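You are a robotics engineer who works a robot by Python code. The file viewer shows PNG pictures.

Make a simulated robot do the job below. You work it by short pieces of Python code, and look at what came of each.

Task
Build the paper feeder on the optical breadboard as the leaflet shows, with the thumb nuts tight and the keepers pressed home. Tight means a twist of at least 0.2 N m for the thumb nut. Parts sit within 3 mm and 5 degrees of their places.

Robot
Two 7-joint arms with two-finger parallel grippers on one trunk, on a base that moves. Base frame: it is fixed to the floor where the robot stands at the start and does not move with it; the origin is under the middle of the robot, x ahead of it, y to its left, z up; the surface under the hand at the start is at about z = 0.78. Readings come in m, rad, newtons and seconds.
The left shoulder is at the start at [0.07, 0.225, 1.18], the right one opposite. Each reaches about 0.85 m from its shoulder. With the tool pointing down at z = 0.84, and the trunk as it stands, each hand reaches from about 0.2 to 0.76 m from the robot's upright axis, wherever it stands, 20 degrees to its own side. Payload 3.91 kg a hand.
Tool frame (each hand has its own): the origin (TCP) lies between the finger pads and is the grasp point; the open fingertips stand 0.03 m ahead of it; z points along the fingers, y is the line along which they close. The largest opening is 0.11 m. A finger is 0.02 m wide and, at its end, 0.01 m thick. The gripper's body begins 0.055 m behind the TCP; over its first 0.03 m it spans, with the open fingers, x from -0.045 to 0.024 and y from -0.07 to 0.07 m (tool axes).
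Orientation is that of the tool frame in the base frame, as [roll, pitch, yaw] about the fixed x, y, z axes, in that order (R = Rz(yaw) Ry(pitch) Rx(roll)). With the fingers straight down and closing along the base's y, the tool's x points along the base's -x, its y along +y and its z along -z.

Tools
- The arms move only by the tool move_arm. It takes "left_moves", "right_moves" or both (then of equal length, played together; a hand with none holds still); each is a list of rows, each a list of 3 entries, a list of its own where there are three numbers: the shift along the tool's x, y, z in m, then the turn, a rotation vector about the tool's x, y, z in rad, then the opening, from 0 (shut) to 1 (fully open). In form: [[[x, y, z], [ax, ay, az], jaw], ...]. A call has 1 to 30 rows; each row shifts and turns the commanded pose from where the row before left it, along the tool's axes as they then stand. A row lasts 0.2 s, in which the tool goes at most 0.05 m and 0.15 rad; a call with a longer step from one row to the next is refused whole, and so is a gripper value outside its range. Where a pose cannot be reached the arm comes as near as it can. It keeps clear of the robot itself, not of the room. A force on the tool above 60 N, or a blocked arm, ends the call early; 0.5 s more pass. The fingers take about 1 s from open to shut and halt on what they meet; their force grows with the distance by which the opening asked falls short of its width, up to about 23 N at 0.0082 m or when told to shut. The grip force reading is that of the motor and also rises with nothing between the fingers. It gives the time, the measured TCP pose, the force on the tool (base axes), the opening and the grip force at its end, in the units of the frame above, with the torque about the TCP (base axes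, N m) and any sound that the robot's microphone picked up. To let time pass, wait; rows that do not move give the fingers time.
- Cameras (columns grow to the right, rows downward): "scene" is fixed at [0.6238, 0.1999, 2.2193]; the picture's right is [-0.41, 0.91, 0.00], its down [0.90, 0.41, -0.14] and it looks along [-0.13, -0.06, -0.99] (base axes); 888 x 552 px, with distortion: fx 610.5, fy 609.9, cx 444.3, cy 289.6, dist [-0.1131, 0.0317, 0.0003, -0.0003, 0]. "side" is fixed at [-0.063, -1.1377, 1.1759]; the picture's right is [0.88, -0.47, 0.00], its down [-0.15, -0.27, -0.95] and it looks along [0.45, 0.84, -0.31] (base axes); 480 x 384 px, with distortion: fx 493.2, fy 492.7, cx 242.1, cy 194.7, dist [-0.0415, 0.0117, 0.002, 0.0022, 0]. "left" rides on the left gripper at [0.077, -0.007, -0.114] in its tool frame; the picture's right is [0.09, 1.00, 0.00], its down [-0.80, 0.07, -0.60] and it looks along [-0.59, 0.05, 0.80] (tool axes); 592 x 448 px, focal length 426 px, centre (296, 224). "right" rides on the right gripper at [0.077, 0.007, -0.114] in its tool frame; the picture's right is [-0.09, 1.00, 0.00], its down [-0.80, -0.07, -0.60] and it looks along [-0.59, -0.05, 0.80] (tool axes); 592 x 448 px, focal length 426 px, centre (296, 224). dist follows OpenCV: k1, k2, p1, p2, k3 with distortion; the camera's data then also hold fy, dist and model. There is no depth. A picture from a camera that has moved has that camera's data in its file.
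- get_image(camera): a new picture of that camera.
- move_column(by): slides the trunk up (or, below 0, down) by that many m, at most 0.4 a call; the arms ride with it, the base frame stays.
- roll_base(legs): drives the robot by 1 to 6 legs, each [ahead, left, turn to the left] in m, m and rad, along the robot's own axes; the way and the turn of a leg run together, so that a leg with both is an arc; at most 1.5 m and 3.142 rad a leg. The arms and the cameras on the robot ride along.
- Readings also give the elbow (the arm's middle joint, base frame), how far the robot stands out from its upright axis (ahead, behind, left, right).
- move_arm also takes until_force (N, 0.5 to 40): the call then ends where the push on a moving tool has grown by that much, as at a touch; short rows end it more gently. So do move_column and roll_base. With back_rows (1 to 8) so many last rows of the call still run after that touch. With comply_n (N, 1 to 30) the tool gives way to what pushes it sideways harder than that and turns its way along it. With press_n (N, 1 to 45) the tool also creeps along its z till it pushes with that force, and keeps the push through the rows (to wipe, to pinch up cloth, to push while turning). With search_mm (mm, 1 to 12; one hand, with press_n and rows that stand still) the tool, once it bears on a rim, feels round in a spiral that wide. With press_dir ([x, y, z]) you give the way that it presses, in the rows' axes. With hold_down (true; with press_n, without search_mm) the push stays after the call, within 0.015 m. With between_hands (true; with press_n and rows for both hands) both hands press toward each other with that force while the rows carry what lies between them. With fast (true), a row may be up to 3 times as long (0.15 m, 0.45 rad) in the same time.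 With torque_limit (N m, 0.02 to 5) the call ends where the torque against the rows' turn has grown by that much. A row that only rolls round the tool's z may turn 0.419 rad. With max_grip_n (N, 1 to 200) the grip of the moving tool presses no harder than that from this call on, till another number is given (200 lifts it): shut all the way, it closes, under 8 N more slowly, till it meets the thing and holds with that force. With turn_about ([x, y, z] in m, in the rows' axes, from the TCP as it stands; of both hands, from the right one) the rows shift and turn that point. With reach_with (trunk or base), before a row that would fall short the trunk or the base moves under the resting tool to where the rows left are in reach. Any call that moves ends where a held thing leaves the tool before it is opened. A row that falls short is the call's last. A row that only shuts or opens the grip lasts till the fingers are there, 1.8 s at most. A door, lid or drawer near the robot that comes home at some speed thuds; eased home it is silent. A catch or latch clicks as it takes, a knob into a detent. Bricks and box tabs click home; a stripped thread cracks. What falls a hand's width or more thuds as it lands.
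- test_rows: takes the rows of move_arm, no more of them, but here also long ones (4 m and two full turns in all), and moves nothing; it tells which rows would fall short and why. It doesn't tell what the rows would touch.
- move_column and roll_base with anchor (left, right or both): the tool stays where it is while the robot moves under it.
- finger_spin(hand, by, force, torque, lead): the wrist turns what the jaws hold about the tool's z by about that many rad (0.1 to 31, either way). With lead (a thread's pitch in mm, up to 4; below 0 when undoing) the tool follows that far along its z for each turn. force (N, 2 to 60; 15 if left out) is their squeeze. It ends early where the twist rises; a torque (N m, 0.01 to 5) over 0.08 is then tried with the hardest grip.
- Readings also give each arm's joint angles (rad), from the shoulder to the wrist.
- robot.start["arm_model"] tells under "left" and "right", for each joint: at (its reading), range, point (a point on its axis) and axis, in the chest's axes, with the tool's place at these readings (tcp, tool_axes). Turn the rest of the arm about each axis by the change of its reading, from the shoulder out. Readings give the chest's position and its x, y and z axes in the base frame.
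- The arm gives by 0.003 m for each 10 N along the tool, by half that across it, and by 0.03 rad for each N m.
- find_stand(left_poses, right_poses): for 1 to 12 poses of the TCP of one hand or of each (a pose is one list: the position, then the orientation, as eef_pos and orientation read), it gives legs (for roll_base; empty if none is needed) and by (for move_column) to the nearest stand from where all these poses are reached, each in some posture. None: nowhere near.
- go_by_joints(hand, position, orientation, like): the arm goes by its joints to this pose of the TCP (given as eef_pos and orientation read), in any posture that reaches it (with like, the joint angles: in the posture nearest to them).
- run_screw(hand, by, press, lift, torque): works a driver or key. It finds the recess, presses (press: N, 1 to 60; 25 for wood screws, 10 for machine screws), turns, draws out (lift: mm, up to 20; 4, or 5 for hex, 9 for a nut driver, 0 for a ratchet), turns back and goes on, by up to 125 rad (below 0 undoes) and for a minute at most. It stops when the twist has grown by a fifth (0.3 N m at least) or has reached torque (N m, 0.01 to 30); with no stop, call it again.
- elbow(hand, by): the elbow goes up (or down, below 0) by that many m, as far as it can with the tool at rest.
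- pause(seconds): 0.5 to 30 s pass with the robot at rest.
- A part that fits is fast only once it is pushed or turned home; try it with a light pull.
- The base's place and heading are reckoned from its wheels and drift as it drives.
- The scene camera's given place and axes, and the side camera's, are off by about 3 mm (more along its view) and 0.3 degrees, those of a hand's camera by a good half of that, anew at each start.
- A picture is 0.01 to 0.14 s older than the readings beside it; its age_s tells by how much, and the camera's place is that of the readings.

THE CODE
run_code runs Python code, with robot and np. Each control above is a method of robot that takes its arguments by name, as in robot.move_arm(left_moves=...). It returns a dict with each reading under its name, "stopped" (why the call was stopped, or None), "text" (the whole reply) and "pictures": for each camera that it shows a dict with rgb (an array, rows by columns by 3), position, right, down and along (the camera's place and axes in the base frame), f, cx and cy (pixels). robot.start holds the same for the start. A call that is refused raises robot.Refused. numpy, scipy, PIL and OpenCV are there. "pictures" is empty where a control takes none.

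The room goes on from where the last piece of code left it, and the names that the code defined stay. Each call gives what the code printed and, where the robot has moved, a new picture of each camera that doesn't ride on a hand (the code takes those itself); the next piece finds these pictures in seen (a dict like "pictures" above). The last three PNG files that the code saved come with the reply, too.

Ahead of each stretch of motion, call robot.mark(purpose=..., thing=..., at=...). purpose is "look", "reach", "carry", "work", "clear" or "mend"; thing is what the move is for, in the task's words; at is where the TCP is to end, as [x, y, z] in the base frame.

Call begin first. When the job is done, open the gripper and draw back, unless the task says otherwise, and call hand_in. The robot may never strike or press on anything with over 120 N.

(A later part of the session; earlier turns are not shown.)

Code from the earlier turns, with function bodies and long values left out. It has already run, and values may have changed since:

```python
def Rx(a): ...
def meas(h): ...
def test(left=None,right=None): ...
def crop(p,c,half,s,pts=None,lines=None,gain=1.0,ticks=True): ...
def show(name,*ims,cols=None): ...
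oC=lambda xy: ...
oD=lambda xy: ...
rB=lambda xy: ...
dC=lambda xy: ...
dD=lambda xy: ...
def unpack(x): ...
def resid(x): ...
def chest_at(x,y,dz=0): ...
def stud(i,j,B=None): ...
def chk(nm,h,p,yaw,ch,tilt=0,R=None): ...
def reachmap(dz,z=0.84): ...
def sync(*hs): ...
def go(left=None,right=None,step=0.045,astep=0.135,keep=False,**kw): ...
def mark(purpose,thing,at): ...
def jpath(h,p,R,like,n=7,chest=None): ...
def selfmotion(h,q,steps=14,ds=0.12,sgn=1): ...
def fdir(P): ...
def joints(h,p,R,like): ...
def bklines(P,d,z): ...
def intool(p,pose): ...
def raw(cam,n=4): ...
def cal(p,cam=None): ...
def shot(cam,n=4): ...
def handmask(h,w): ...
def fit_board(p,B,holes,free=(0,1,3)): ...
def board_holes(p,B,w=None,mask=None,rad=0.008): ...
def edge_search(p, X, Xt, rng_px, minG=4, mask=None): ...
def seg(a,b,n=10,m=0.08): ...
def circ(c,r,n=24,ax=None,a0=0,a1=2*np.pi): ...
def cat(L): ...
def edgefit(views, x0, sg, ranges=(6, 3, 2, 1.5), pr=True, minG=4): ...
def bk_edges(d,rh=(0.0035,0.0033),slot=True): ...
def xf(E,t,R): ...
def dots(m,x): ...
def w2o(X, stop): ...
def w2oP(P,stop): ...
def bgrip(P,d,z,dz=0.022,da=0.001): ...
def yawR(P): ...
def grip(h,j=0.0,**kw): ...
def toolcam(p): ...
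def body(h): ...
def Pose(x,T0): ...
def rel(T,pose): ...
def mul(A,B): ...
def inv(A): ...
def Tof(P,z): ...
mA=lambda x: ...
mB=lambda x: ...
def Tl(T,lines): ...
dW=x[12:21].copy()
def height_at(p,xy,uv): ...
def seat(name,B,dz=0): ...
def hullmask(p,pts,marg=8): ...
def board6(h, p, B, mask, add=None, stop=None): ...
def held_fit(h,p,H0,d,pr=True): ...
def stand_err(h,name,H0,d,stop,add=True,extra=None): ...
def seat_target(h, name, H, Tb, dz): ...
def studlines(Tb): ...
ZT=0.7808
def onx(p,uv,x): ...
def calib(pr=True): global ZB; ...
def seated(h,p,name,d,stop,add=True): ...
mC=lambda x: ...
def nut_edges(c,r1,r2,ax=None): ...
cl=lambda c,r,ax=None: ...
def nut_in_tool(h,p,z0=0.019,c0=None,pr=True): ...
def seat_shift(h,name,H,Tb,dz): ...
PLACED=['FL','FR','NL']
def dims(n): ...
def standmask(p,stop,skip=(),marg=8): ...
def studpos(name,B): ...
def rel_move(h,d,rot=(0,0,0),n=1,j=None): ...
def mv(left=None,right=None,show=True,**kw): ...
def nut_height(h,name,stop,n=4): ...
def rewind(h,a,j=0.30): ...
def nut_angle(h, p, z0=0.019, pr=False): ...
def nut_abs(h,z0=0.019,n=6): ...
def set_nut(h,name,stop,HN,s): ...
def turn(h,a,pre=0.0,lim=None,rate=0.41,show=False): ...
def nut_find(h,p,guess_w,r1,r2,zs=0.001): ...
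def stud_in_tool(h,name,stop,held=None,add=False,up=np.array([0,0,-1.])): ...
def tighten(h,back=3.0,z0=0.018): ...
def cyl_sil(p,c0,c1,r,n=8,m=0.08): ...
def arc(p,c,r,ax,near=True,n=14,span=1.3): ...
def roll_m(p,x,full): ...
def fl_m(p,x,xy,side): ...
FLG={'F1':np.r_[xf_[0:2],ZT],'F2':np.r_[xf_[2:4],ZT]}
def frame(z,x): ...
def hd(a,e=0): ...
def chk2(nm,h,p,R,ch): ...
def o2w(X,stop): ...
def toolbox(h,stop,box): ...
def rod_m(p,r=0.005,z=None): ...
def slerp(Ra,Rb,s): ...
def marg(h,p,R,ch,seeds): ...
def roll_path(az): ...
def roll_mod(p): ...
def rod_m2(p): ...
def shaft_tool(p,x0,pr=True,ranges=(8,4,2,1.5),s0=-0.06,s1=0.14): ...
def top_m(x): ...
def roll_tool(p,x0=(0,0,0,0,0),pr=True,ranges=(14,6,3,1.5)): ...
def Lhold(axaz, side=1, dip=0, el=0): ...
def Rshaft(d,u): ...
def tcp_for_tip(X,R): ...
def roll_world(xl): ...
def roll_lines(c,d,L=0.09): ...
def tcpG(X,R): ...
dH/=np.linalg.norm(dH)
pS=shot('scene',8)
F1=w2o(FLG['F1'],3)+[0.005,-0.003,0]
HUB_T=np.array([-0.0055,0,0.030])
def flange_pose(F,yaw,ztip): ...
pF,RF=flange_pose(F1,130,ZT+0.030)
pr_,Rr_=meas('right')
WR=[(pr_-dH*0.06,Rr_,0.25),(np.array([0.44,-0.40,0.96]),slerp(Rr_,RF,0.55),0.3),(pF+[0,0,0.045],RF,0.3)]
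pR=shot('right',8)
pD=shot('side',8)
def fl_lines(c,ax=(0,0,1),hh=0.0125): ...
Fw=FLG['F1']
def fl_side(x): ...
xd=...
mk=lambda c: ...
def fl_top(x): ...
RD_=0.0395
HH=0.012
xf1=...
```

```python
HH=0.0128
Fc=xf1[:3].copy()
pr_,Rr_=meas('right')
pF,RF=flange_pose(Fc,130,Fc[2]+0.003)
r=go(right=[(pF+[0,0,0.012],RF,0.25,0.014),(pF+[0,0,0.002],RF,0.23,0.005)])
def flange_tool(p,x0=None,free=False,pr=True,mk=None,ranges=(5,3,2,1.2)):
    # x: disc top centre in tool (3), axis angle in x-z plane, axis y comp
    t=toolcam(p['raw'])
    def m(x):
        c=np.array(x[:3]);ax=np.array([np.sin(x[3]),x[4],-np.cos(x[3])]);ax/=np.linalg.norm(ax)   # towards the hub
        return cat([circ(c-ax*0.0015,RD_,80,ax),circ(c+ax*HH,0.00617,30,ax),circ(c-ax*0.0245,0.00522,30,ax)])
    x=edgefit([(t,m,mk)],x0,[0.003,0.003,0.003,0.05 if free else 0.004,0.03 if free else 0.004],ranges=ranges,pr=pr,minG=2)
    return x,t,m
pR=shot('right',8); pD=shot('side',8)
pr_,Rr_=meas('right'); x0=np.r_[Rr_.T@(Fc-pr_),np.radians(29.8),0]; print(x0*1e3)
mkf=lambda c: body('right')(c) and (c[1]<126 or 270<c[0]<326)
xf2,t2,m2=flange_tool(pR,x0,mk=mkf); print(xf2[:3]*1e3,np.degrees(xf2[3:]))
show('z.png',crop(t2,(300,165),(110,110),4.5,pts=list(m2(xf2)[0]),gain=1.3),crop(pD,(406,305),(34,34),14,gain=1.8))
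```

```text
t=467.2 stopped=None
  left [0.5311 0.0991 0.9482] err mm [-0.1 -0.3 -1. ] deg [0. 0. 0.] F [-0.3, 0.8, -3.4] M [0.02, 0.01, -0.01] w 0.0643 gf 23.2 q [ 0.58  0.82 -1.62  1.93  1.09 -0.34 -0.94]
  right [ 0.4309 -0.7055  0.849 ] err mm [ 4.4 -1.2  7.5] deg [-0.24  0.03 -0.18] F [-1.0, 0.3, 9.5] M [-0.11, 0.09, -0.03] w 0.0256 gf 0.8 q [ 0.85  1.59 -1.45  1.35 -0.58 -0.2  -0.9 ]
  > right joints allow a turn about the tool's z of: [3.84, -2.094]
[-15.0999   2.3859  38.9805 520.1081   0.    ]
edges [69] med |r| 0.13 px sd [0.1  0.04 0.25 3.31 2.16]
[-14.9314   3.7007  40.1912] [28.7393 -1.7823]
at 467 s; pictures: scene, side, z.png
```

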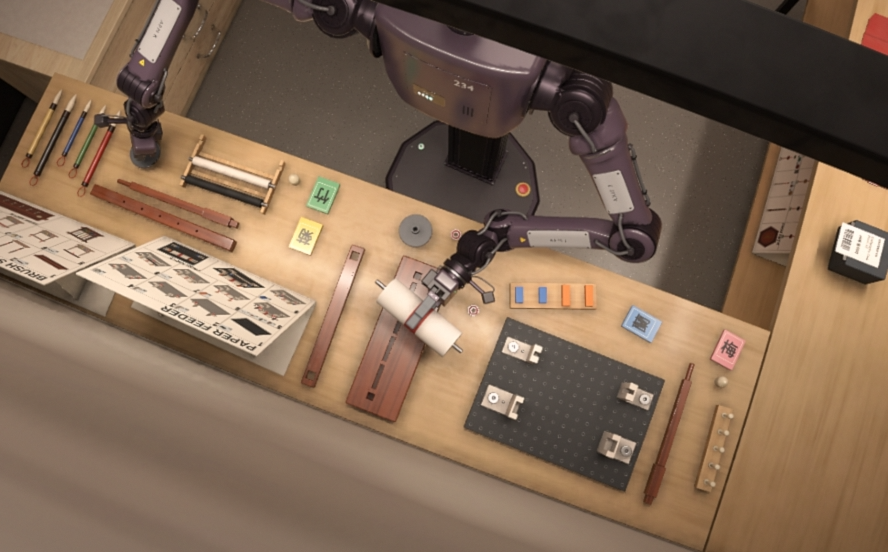

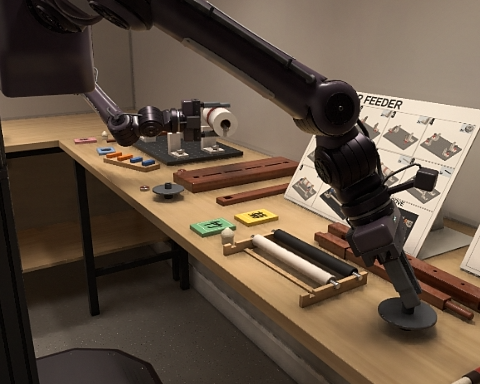

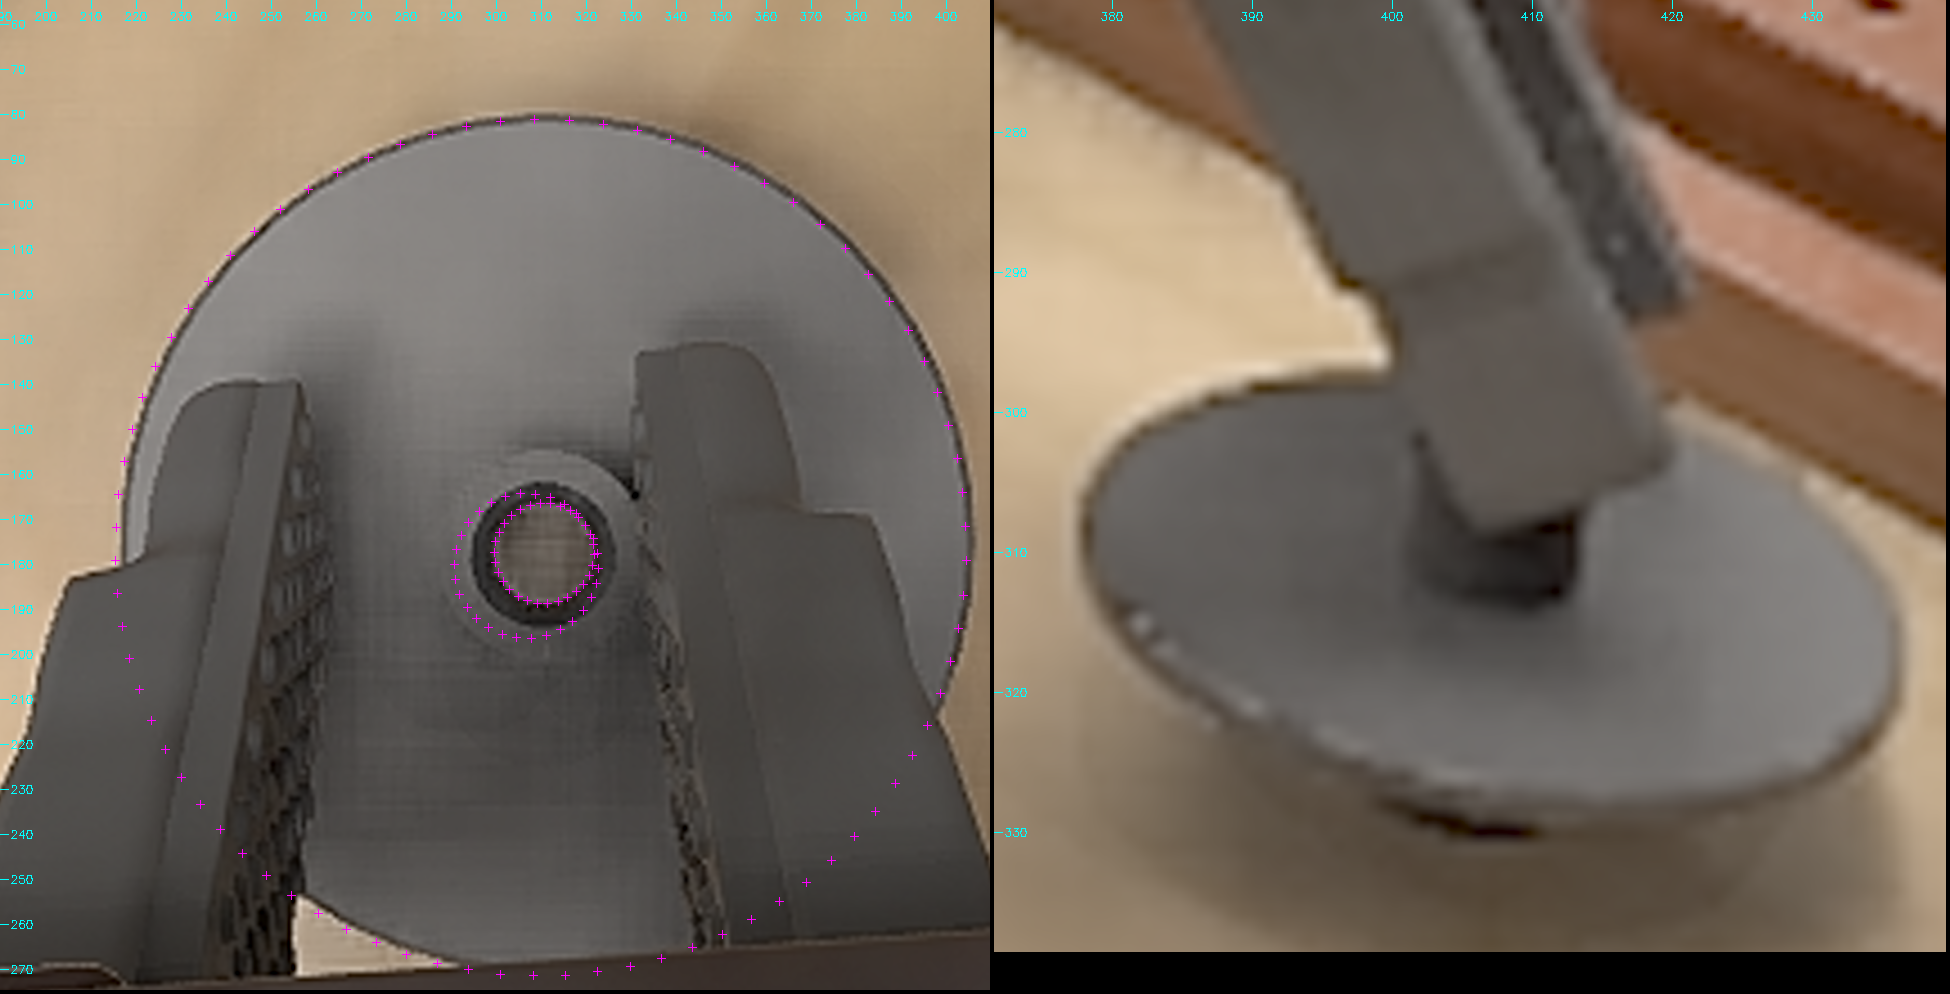

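```python
mark('mend','flange',pF)
DN=np.array([-np.sin(np.radians(29.8)),0,np.cos(np.radians(29.8))]); LAT=np.array([np.cos(np.radians(29.8)),0,np.sin(np.radians(29.8))])
x0=np.r_[-0.0145,0.0043,0.0402,np.radians(29.8),0]
xf2,t2,m2=flange_tool(pR,x0,mk=mkf,ranges=(2.5,2,1.2)); print(xf2[:3]*1e3,np.degrees(xf2[3:]))
e=xf2[:3]-(HUB_T+DN*0.003); print(e@DN,e@LAT,e[1])
lat=LAT*(e@LAT)+[0,e[1],0]
r=mv(right=[[list(-DN*0.003),[0,0,0],0.32],[list(lat),[0,0,0],0.32],[[0,0,0],[0,0,0],0.32]]+[[list(DN*(e@DN+0.003-0.002)/3),[0,0,0],0.32]]*3)
pR=shot('right',8); pD=shot('side',8)
mkf=lambda c: body('right')(c) and (c[1]<126 or 270<c[0]<326)
xf2,t2,m2=flange_tool(pR,np.r_[HUB_T+DN*0.005,np.radians(29.8),0],mk=mkf,ranges=(8,4,2,1.2)); print(xf2[:3]*1e3,np.degrees(xf2[3:]))
e=xf2[:3]-(HUB_T+DN*0.003); print(e@DN,e@LAT,e[1])
show('z.png',crop(t2,(300,165),(110,110),4.5,pts=list(m2(xf2)[0]),gain=1.3),crop(pD,(406,305),(34,34),14,gain=1.8))
```

```text
edges [84] med |r| 0.07 px sd [0.07 0.03 0.14 1.47 1.53]
[-14.2092   4.7166  40.0422] [29.976   0.5607]
0.010042467264864364 -0.0025668164203125313 0.004716587773937349
t=468.9 stopped=None
  left [0.5305 0.1015 0.9487] err mm [-0.6  2.4  0.5] deg [-0.18 -0.01  0.06] F [-1.0, -0.3, -4.8] M [0.02, -0.02, -0.01] w 0.0643 gf 22.9 q [ 0.58  0.82 -1.62  1.93  1.09 -0.34 -0.94]
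  right [ 0.4263 -0.7069  0.8465] err mm [ 0.7 -0.3  5.5] deg [-0.61 -0.25  0.06] F [-0.4, -0.6, 20.4] M [-0.25, 0.1, 0.07] w 0.0356 gf 0.5 q [ 0.83  1.6  -1.45  1.35 -0.55 -0.2  -0.9 ]
  > right joints allow a turn about the tool's z of: [3.84, -2.094]
edges [30] med |r| 0.40 px sd [0.21 0.07 0.47 3.69 4.18]
[-10.9354   0.0283  40.3323] [30.9512 -2.2996]
0.00866728497124391 0.0004182836830959171 2.8278115007360005e-05
at 469 s; pictures: scene, side, z.png
```

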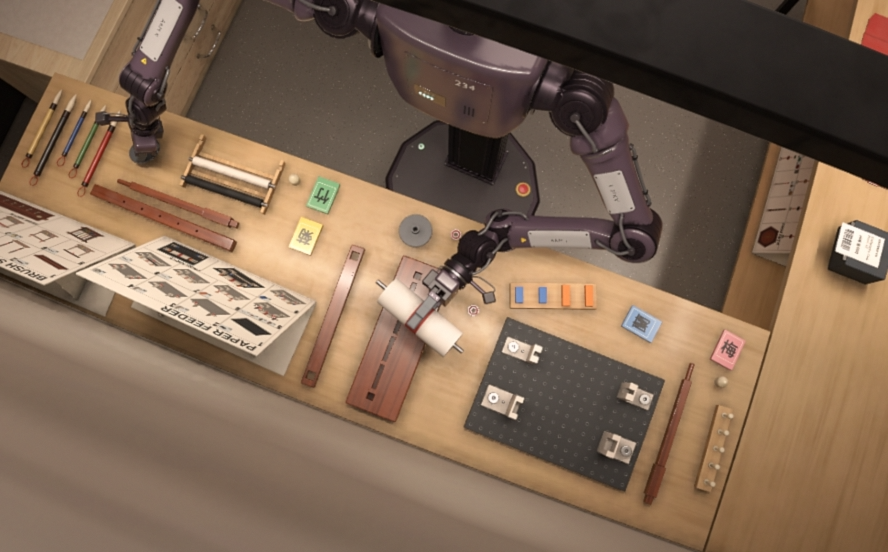

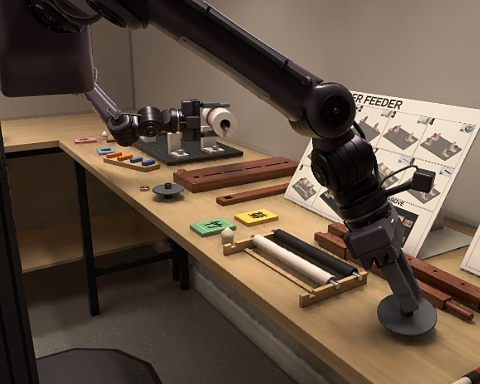

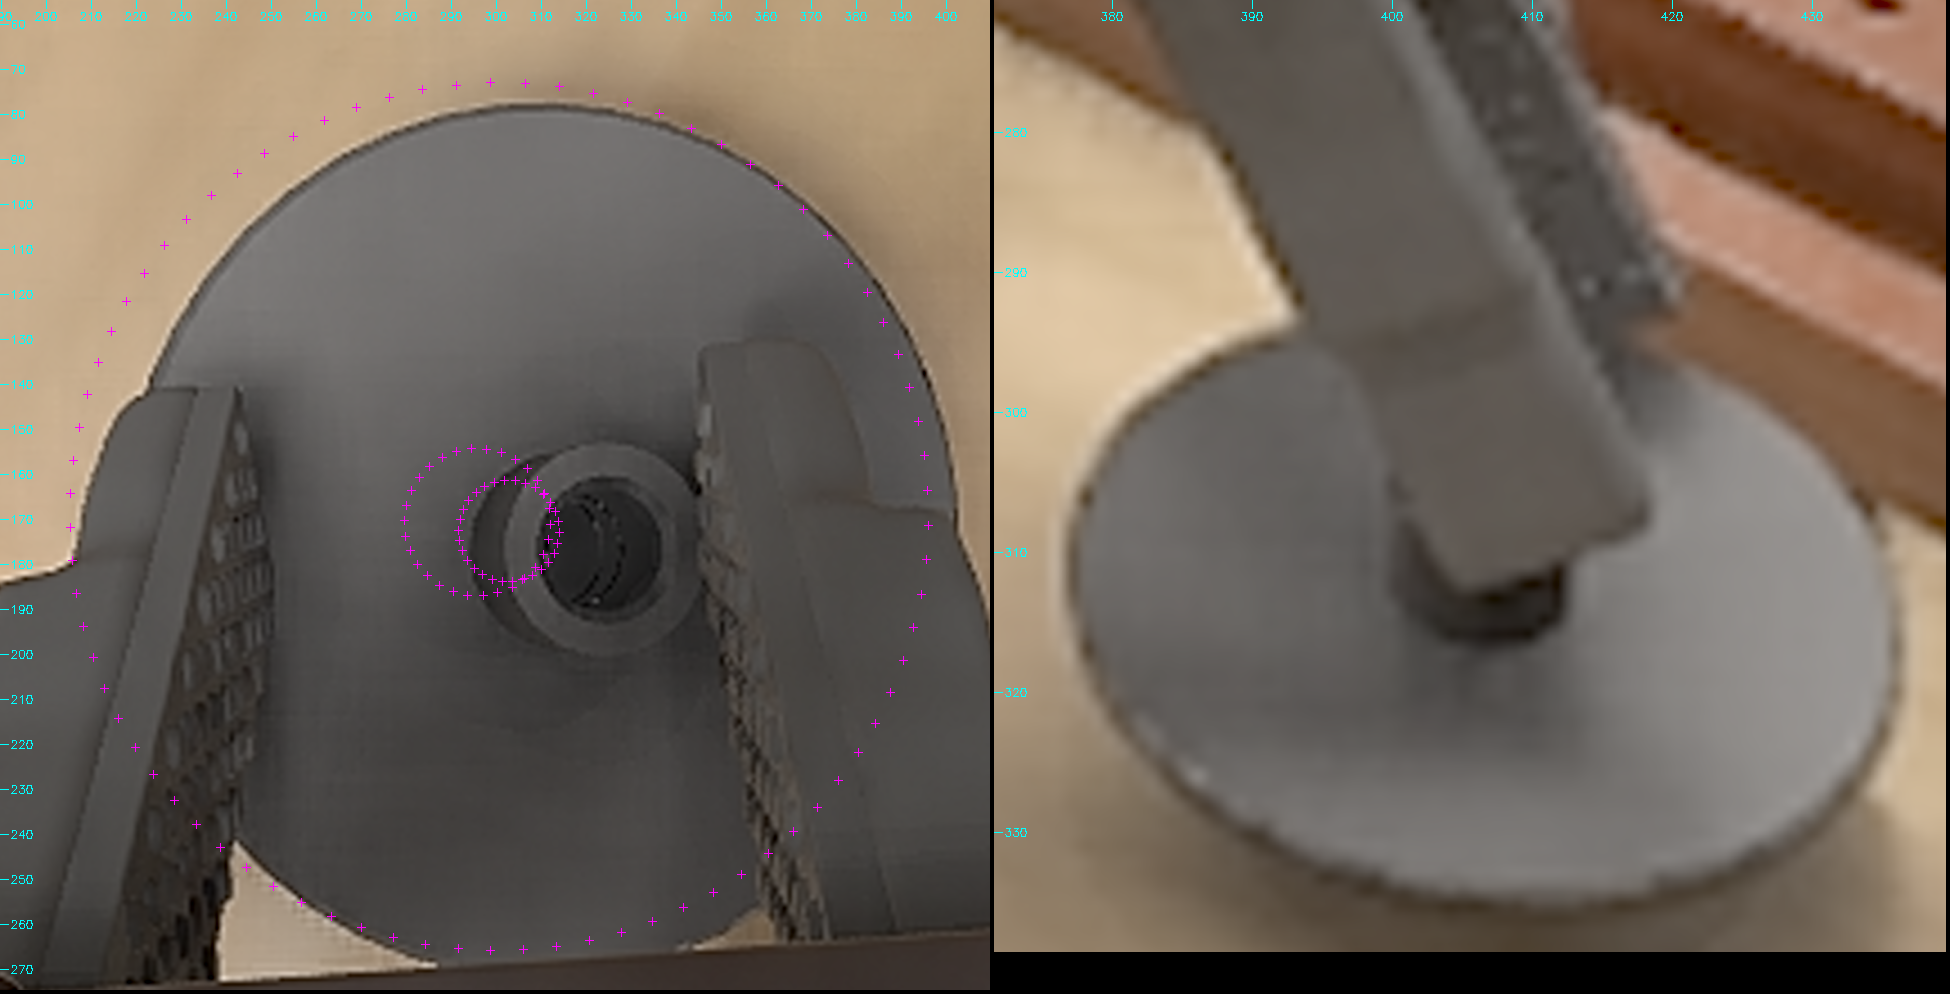

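```python
rows=[[list(-DN*0.002),[0,0,0],0.32],[list(-DN*0.001+[0,-0.002,0]),[0,0,0],0.28],[list(-DN*0.001+[0,-0.002,0]),[0,0,0],0.24],[list(-DN*0.001+[0,-0.002,0]),[0,0,0],0.22],[list(-DN*0.001+[0,-0.002,0]),[0,0,0],0.22],[list(-DN*0.002),[0,0,0],0.22],[list(-DN*0.003),[0,0,0],0.22],[list(-DN*0.004),[0,0,0],0.22],[[0,0,0],[0,0,0],0.22]]
r=mv(right=rows)
pR=shot('right',8); pD=shot('side',8)
show('z.png',crop(pR,(300,165),(110,110),4.5,gain=1.3),crop(pD,(406,305),(34,34),14,gain=1.8))
```

```text
t=471.1 stopped=None
  left [0.5323 0.099  0.9484] err mm [ 1.8 -2.5 -0.3] deg [0.14 0.08 0.11] F [-0.6, 0.5, -4.2] M [0.0, -0.01, 0.0] w 0.0643 gf 22.5 q [ 0.58  0.83 -1.62  1.93  1.1  -0.34 -0.94]
  right [ 0.4333 -0.7008  0.8518] err mm [ 0.9  0.7 -9.6] deg [0.76 0.25 0.12] F [0.1, 0.1, -0.4] M [-0.01, 0.0, -0.01] w 0.0242 gf 0.1 q [ 0.85  1.6  -1.43  1.37 -0.59 -0.21 -0.89]
  > right joints allow a turn about the tool's z of: [3.84, -2.094]
at 471 s; pictures: scene, side, z.png
```

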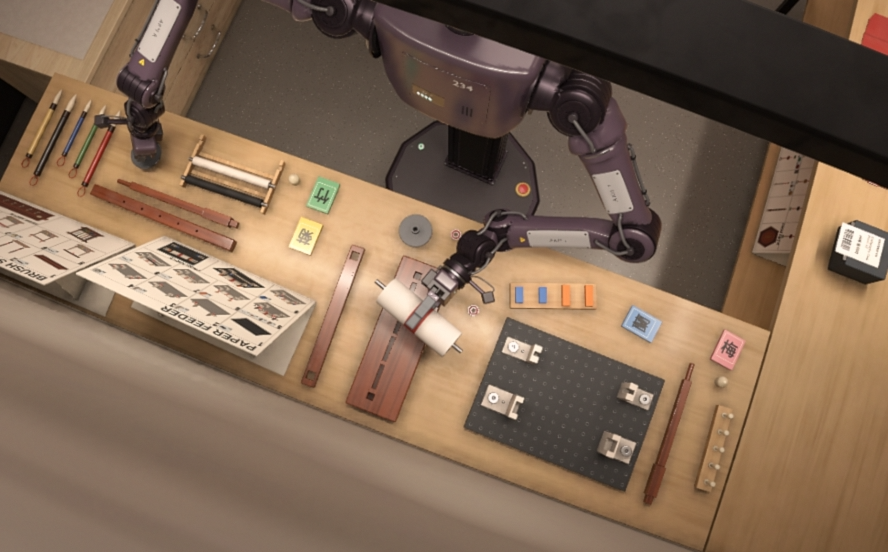

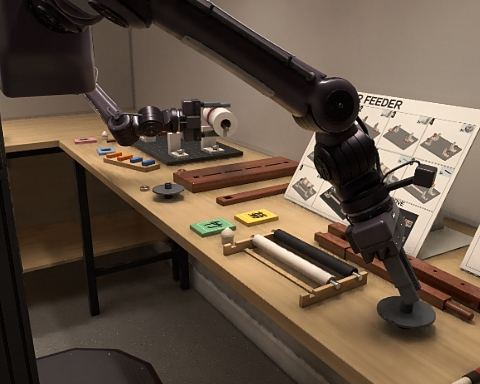

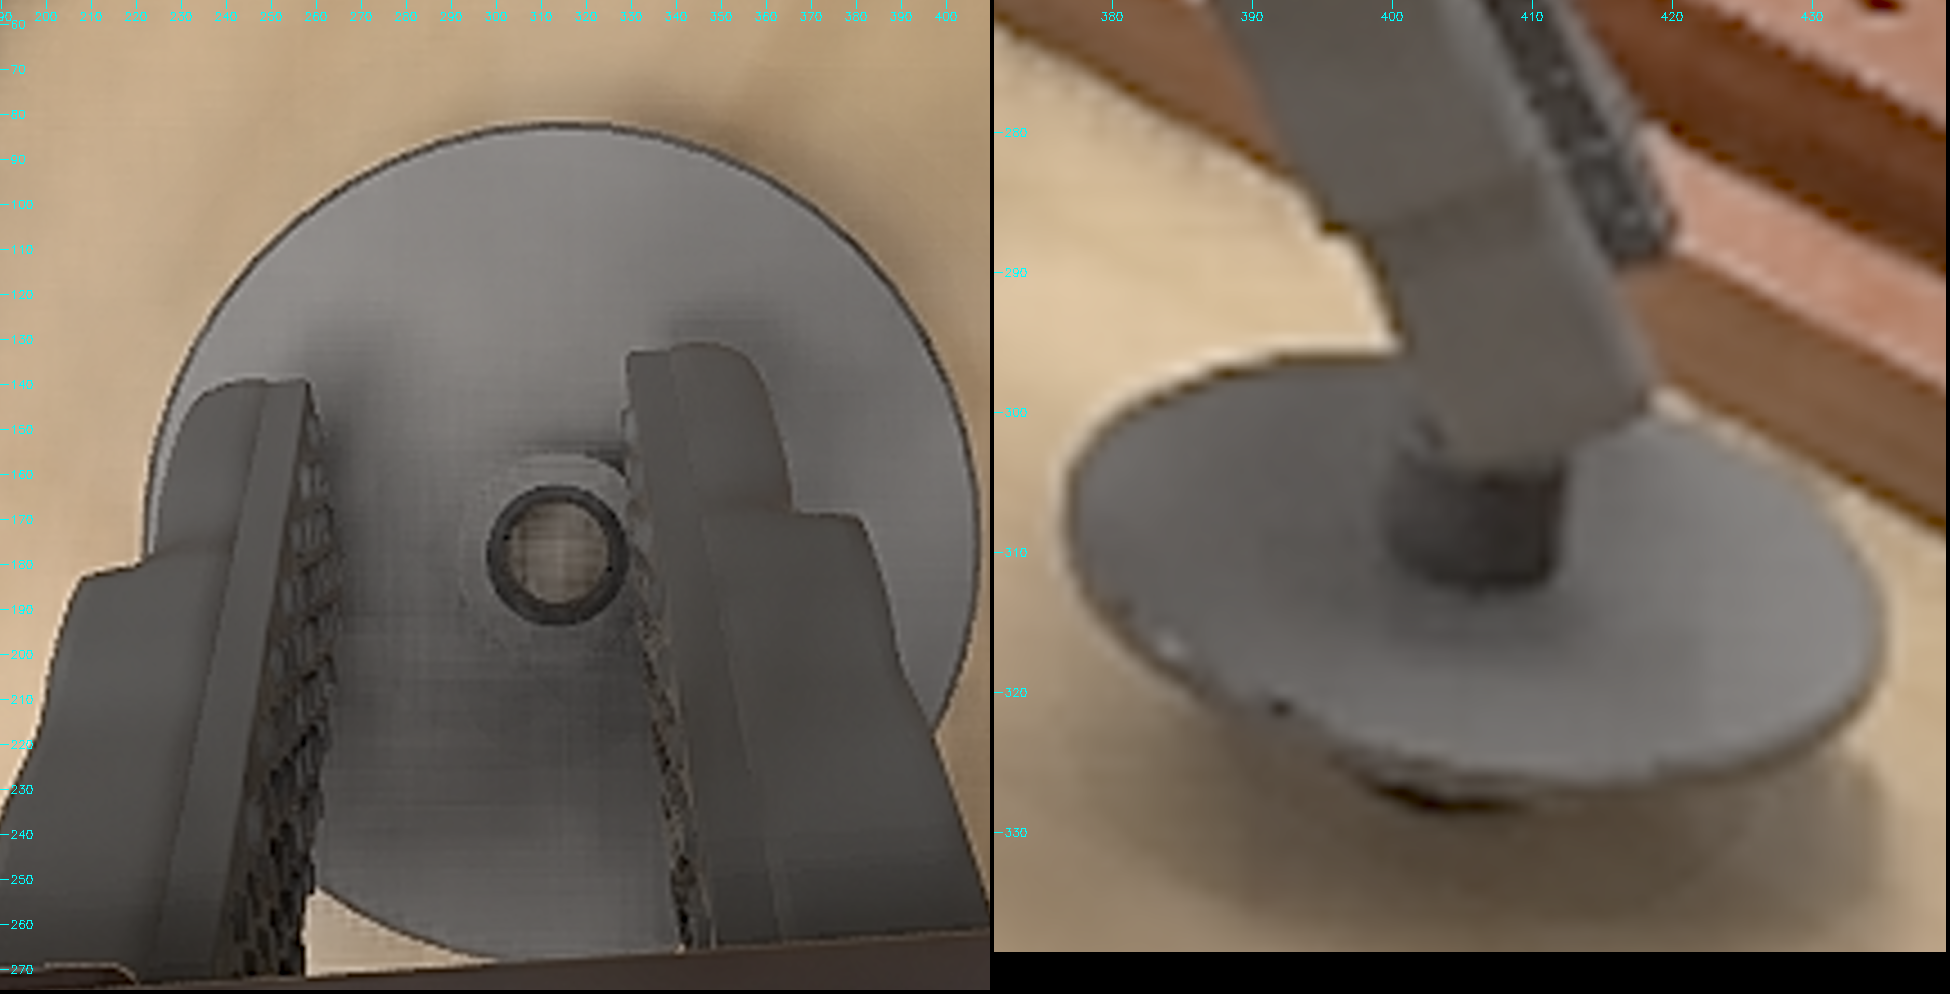

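```python
xf2,t2,m2=flange_tool(pR,np.r_[-0.0158,0.006,0.0425,np.radians(29.8),0],mk=mkf,ranges=(4,2.5,2,1.2)); print(xf2[:3]*1e3,np.degrees(xf2[3:]))
e=xf2[:3]-(HUB_T+DN*0.003); print(e@DN,e@LAT,e[1])
lat=LAT*(e@LAT)+[0,e[1],0]
mark('reach','flange',pF)
r=mv(right=[[list(-DN*0.002),[0,0,0],0.22],[list(lat/2),[0,0,0],0.28],[list(lat/2),[0,0,0],0.33],[[0,0,0],[0,0,0],0.33]]+[[list(DN*(e@DN+0.002-0.0025)/4),[0,0,0],0.33]]*4)
pR=shot('right',8); pD=shot('side',8)
xf2,t2,m2=flange_tool(pR,np.r_[HUB_T+DN*0.0055,np.radians(29.8),0],mk=mkf,ranges=(8,4,2,1.2)); print(xf2[:3]*1e3,np.degrees(xf2[3:]))
e=xf2[:3]-(HUB_T+DN*0.003); print(e@DN,e@LAT,e[1])
show('z.png',crop(t2,(300,165),(110,110),4.5,pts=list(m2(xf2)[0]),gain=1.3),crop(pD,(406,305),(34,34),14,gain=1.8))
```

```text
edges [80] med |r| 0.08 px sd [0.07 0.03 0.14 1.48 1.61]
[-15.8846   5.9837  42.6737] [29.8165  0.1139]
0.01315864193057124 -0.002712921092478542 0.005983689301696357
t=473.6 stopped=None
  left [0.5324 0.0989 0.9481] err mm [ 0.1 -0.1 -0.3] deg [0. 0. 0.] F [-0.1, -0.2, -4.3] M [-0.01, 0.01, 0.04] w 0.0643 gf 23.3 q [ 0.58  0.83 -1.62  1.93  1.1  -0.34 -0.94]
  right [ 0.4245 -0.7022  0.8419] err mm [-2.5  0.4  0.8] deg [ 0.13  0.11 -0.06] F [0.0, 0.3, 0.6] M [0.0, -0.01, 0.01] w 0.0359 gf 0.0 q [ 0.82  1.6  -1.45  1.37 -0.56 -0.2  -0.89]
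  > right joints allow a turn about the tool's z of: [3.84, -2.094]
edges [89] med |r| 0.07 px sd [0.06 0.02 0.13 1.42 1.5 ]
[-7.854   0.1468 36.1027] [29.6454  0.1939]
0.0034655976483835313 0.000990158492223558 0.0001468190358015753
at 474 s; pictures: scene, side, z.png
```

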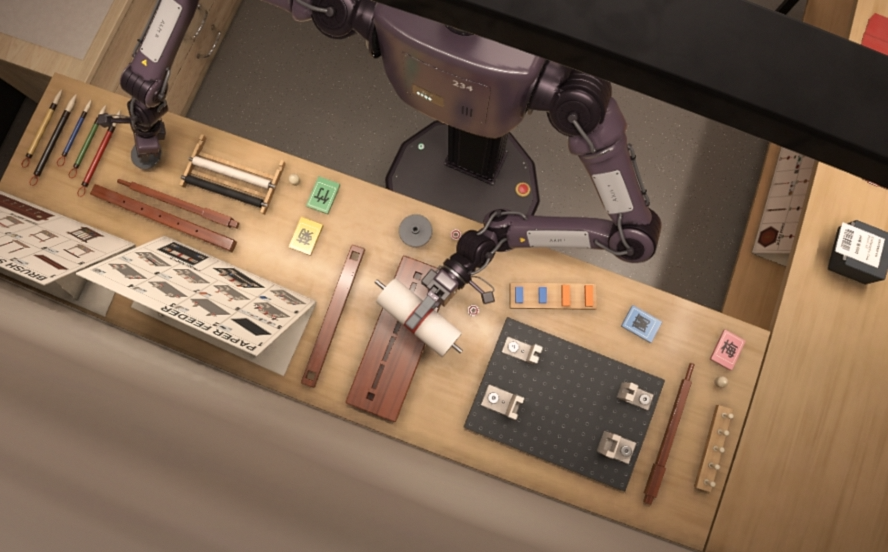

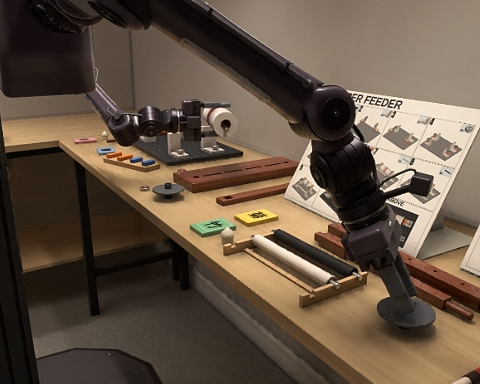

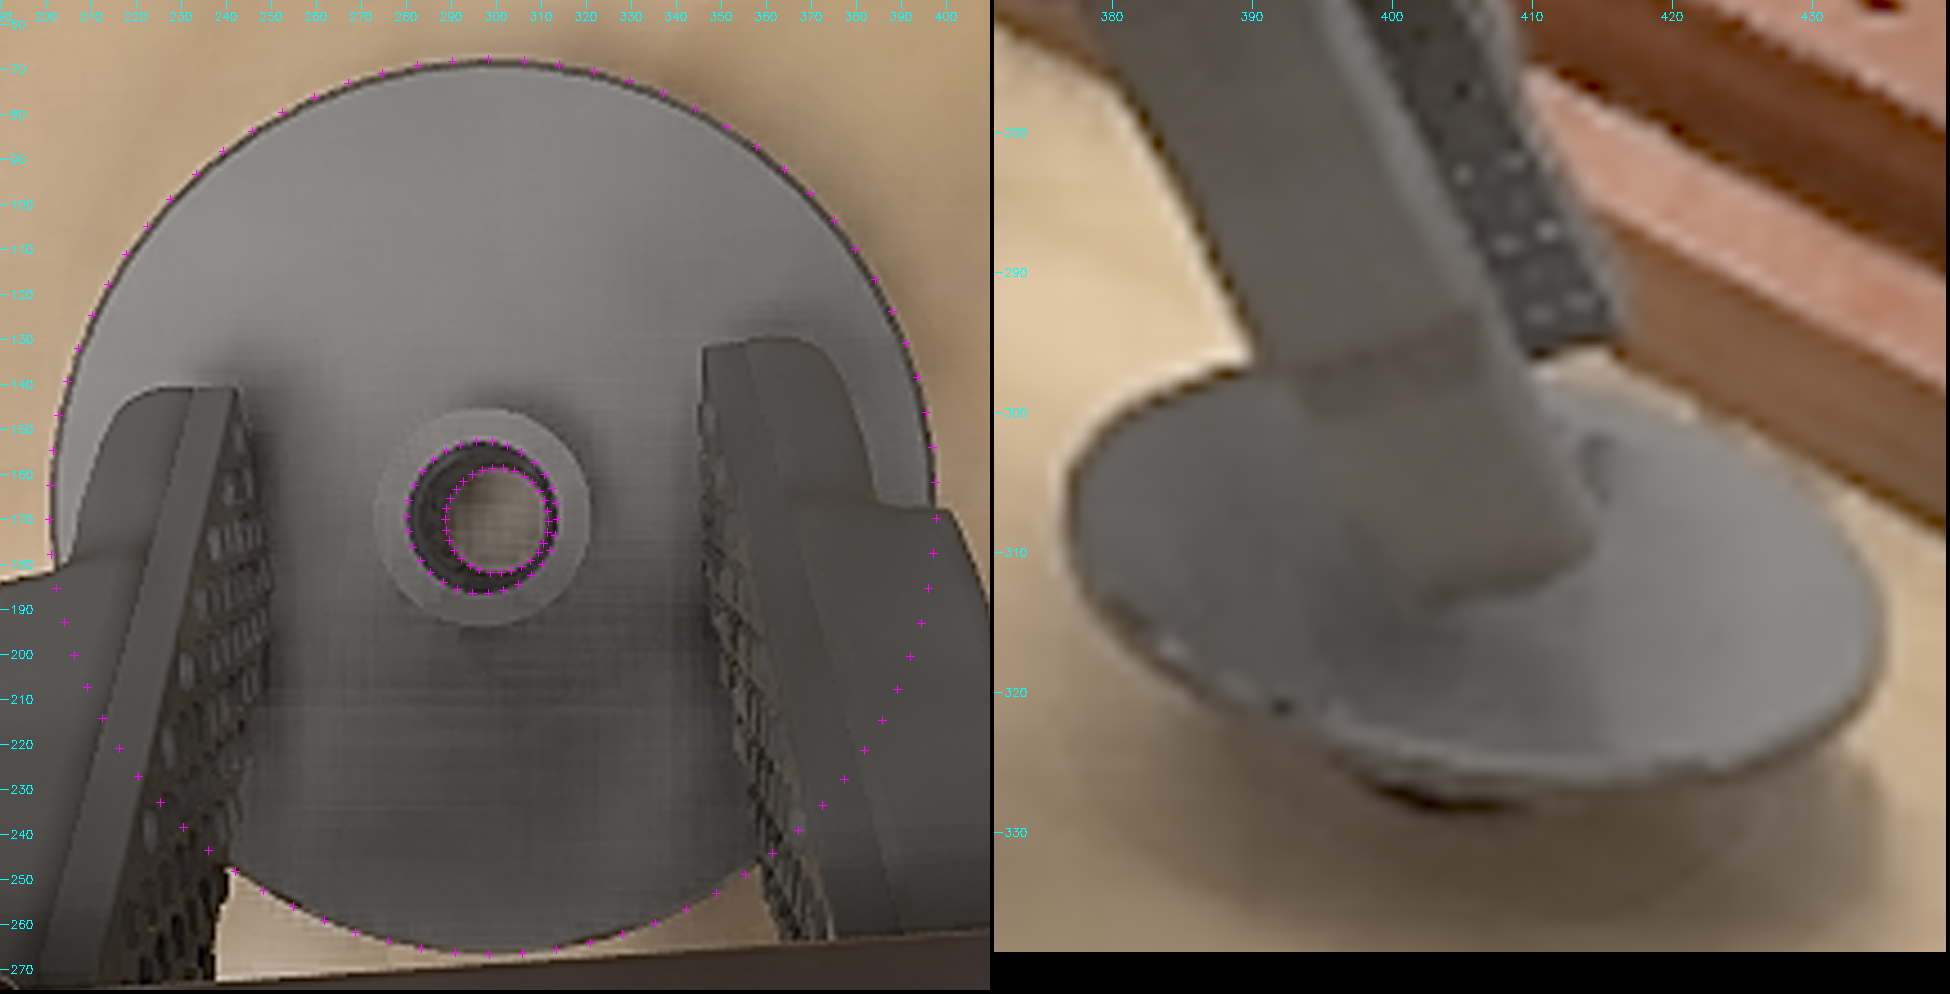

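```python
r=mv(right=[[list(DN*0.002),[0,0,0],0.27],[list(DN*0.0017),[0,0,0],0.22],[[0,0,0],[0,0,0],0.0]])
mark('carry','flange',[0.615,0.07,0.88])
r=mv(right=[[list(-DN*0.008),[0,0,0],0],[list(-DN*0.02),[0,0,0],0],[list(-DN*0.03),[0,0,0],0]])
pR=shot('right',8); pD=shot('side',8)
mkg=lambda c: body('right')(c) and (c[1]<126 or 278<c[0]<318)
xf2,t2,m2=flange_tool(pR,np.r_[HUB_T+DN*0.003,np.radians(29.8),0],mk=mkg,free=True,ranges=(5,3,2,1.2)); print(xf2[:3]*1e3,np.degrees(xf2[3:]))
e=xf2[:3]-(HUB_T+DN*0.003); print(e@DN,e@LAT,e[1])
show('z.png',crop(t2,(300,165),(110,110),4.5,pts=list(m2(xf2)[0]),gain=1.3),crop(pD,(406,275),(34,34),14,gain=1.8))
```

```text
t=474.8 stopped=None
  left [0.5323 0.0989 0.9481] err mm [-0.1  0.   0. ] deg [0. 0. 0.] F [0.3, 0.0, -3.9] M [0.02, 0.01, -0.02] w 0.0643 gf 22.9 q [ 0.58  0.83 -1.62  1.93  1.1  -0.34 -0.94]
  right [ 0.4256 -0.7021  0.8384] err mm [1.1 0.1 0.2] deg [0.04 0.04 0.  ] F [0.6, -0.5, 0.5] M [-0.01, 0.0, 0.0] w 0.0171 gf 22.7 q [ 0.82  1.59 -1.45  1.36 -0.56 -0.2  -0.89]
  > right joints allow a turn about the tool's z of: [3.84, -2.094]
t=475.9 stopped=None
  left [0.5321 0.099  0.948 ] err mm [-0.2  0.1 -0.1] deg [0. 0. 0.] F [0.1, -0.5, -4.6] M [0.03, -0.01, -0.01] w 0.0643 gf 23.1 q [ 0.58  0.83 -1.62  1.93  1.1  -0.34 -0.94]
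  right [ 0.424  -0.703   0.8946] err mm [-1.8 -0.8 -1.8] deg [ 0.08 -0.   -0.03] F [-0.9, 0.0, -0.7] M [-0.01, 0.0, 0.03] w 0.0171 gf 23.5 q [ 0.87  1.7  -1.36  1.46 -0.69 -0.2  -0.9 ]
  > right joints allow a turn about the tool's z of: [3.84, -2.094]
edges [89] med |r| 0.09 px sd [0.06 0.03 0.13 1.48 1.5 ]
[-5.7532  0.0095 33.6352] [29.5394  0.3183]
0.0002803166661243774 0.0015868782160966463 9.500854701649435e-06
at 476 s; pictures: scene, side, z.png
```

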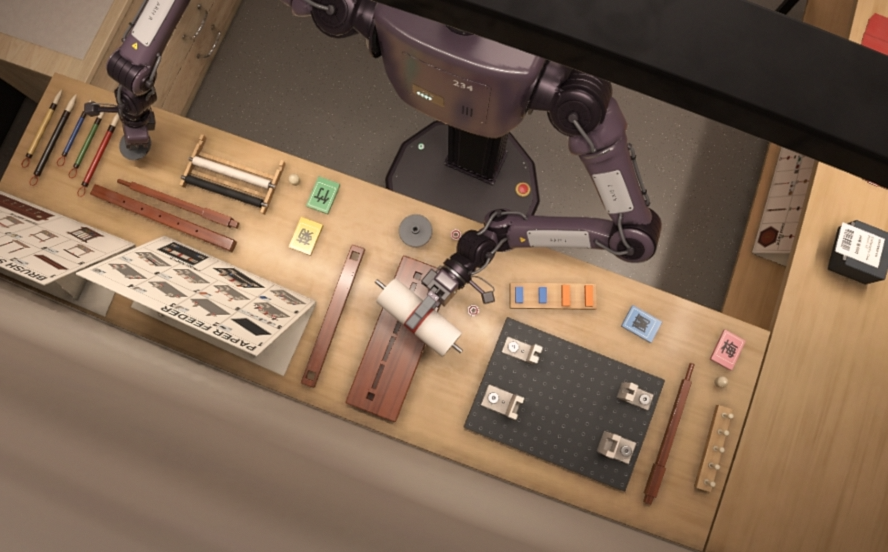

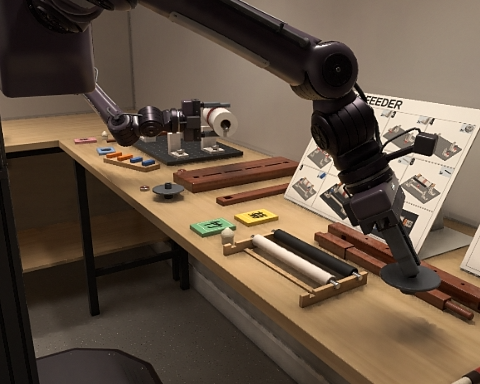

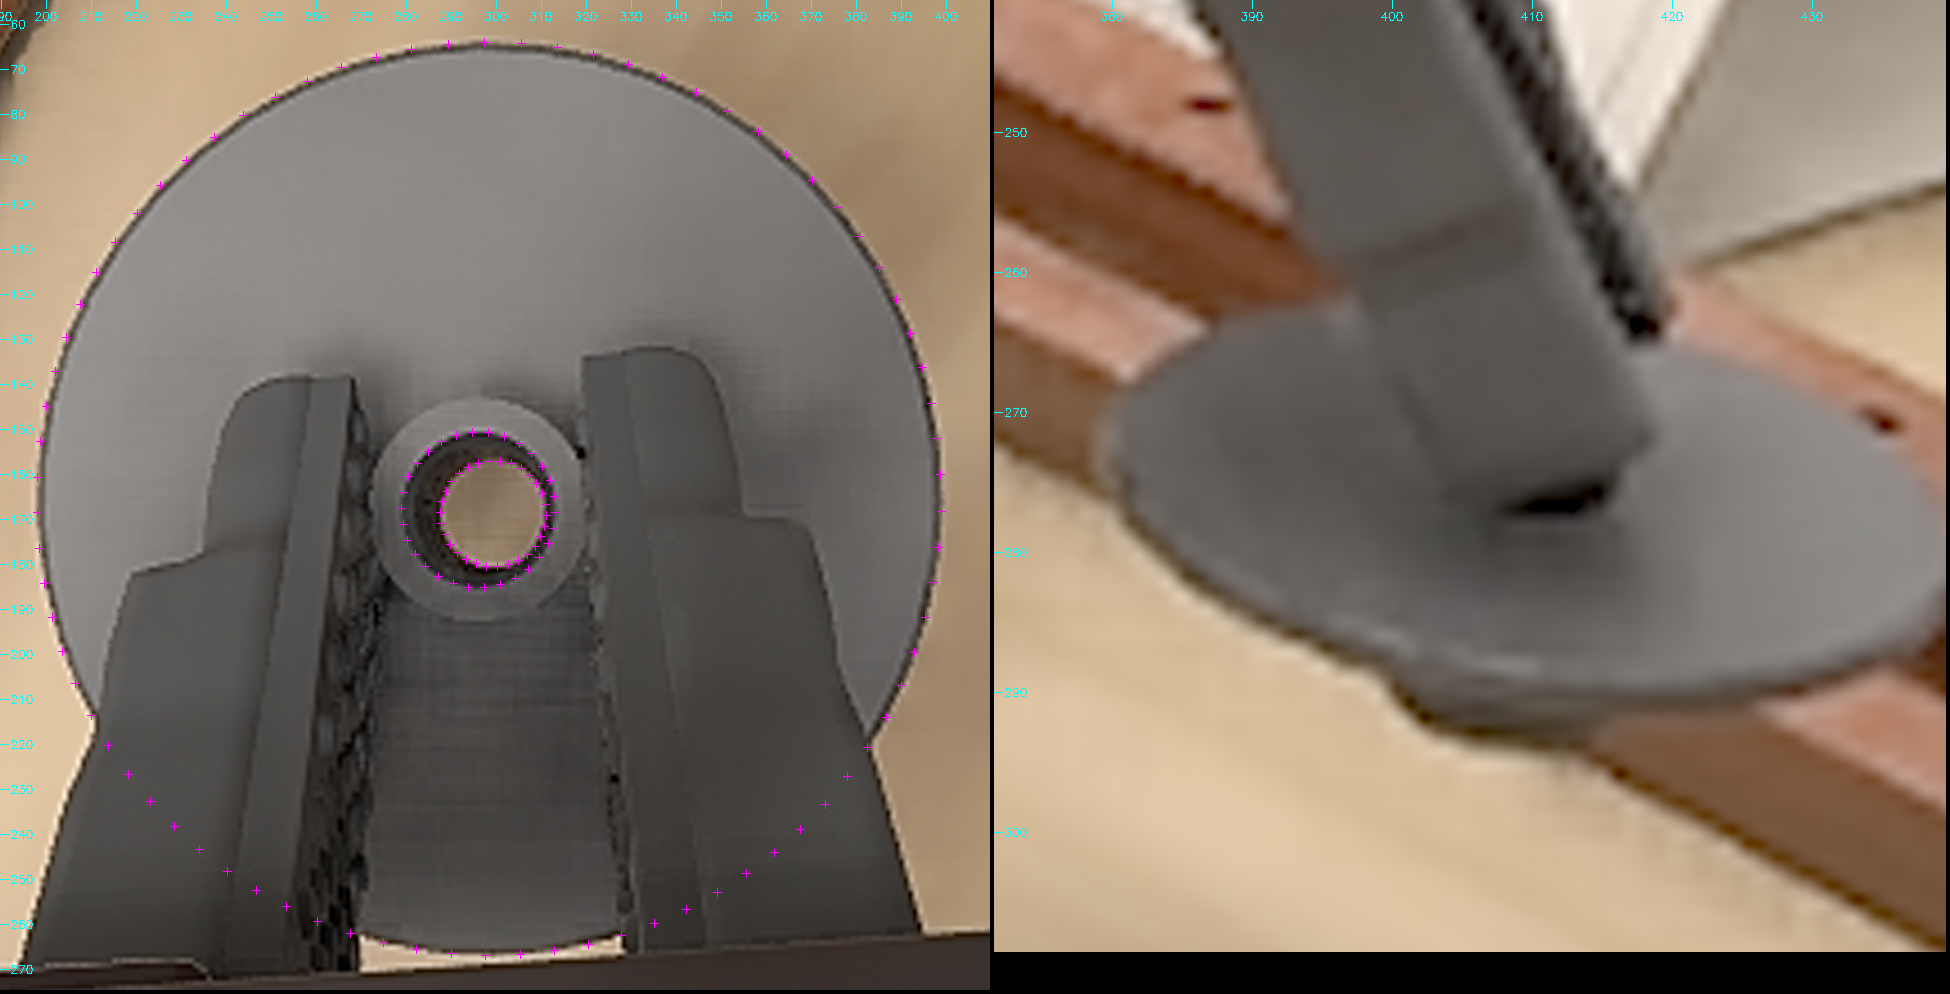

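```python
FT=xf2.copy()
def fl_axes(x):
    dn=-np.array([np.sin(x[3]),x[4],-np.cos(x[3])]);dn/=np.linalg.norm(dn);la=np.array([np.cos(x[3]),0,np.sin(x[3])]);la-=dn*(la@dn);la/=np.linalg.norm(la);return dn,la
def Rthread(d,roll,dn,la):
    w=np.cross([0,0,1.],d);w/=np.linalg.norm(w);up=np.cross(d,w)   # w: towards the robot side
    u=w*np.cos(np.radians(roll))+up*np.sin(np.radians(roll))
    return np.c_[d,-u,np.cross(d,-u)]@np.c_[dn,la,np.cross(dn,la)].T
dn,la=fl_axes(FT)
AX2=86
RT=Rthread(hd(AX2,-3),30,dn,la); print(RT)
RL2=Lhold(AX2,1,15)
PLUG_T=FT[:3]+dn*0.026
print(PLACED, dW)
sync(); pl,Rl=meas('left'); pr_,Rr_=meas('right')
pc=np.array([0.47,-0.30,0.97])-RT@FT[:3]
WR=[(np.array([0.43,-0.56,0.96]),slerp(Rr_,RT,0.35),0),(pc,RT,0)]
WL=[(np.array([0.57,0.01,0.955]),RL2,0,0.015)]
test(left=WL,right=WR)
ch2=chest_at(0.03,0.22,0.07)
E=np.array([0.615,0.363,0.872]); d2=hd(AX2,-3)
chk2('L','left',E-d2*0.114+[0,0,0.0075],Lhold(AX2,1,15,-3),ch2)
chk2('R','right',E-d2*0.265-RT@PLUG_T,RT,ch2); chk2('R','right',E-d2*0.18-RT@PLUG_T,RT,ch2)
```

```text
[[ 0.7171 -0.5023  0.4832]
 [-0.5664 -0.0159  0.824 ]
 [-0.4062 -0.8645 -0.2959]]
['FL', 'FR', 'NL', 'NR'] [0.02   0.039  0.0174 0.0494 0.0101 0.0832 0.0266 0.0133 0.0477]
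every row is in reach
L [0.607 0.249 0.885]
   q [ 0.45  0.37 -1.28  1.53  0.87 -0.6  -0.97] margin 0.60 elbow [0.23 0.53 1.  ]
   q [ 0.1   0.14 -0.78  1.57  0.64 -0.35 -1.36] margin 0.54 elbow [0.14 0.47 0.95]
R [0.583 0.042 0.895]
   q [ 0.82  1.06 -1.45  1.53 -0.    0.5  -0.14] margin 0.99 elbow [ 0.22 -0.26  1.14]
   q [ 0.31  0.85 -0.57  1.48 -0.62  0.41 -0.56] margin 0.84 elbow [ 0.18 -0.22  1.06]
R [0.589 0.127 0.89 ]
   q [ 0.82  0.9  -1.44  1.54 -0.02  0.33 -0.16] margin 0.97 elbow [ 0.25 -0.23  1.11]
   q [ 0.35  0.69 -0.64  1.51 -0.57  0.23 -0.57] margin 0.89 elbow [ 0.2  -0.19  1.03]
at 476 s; pictures: scene, side
```

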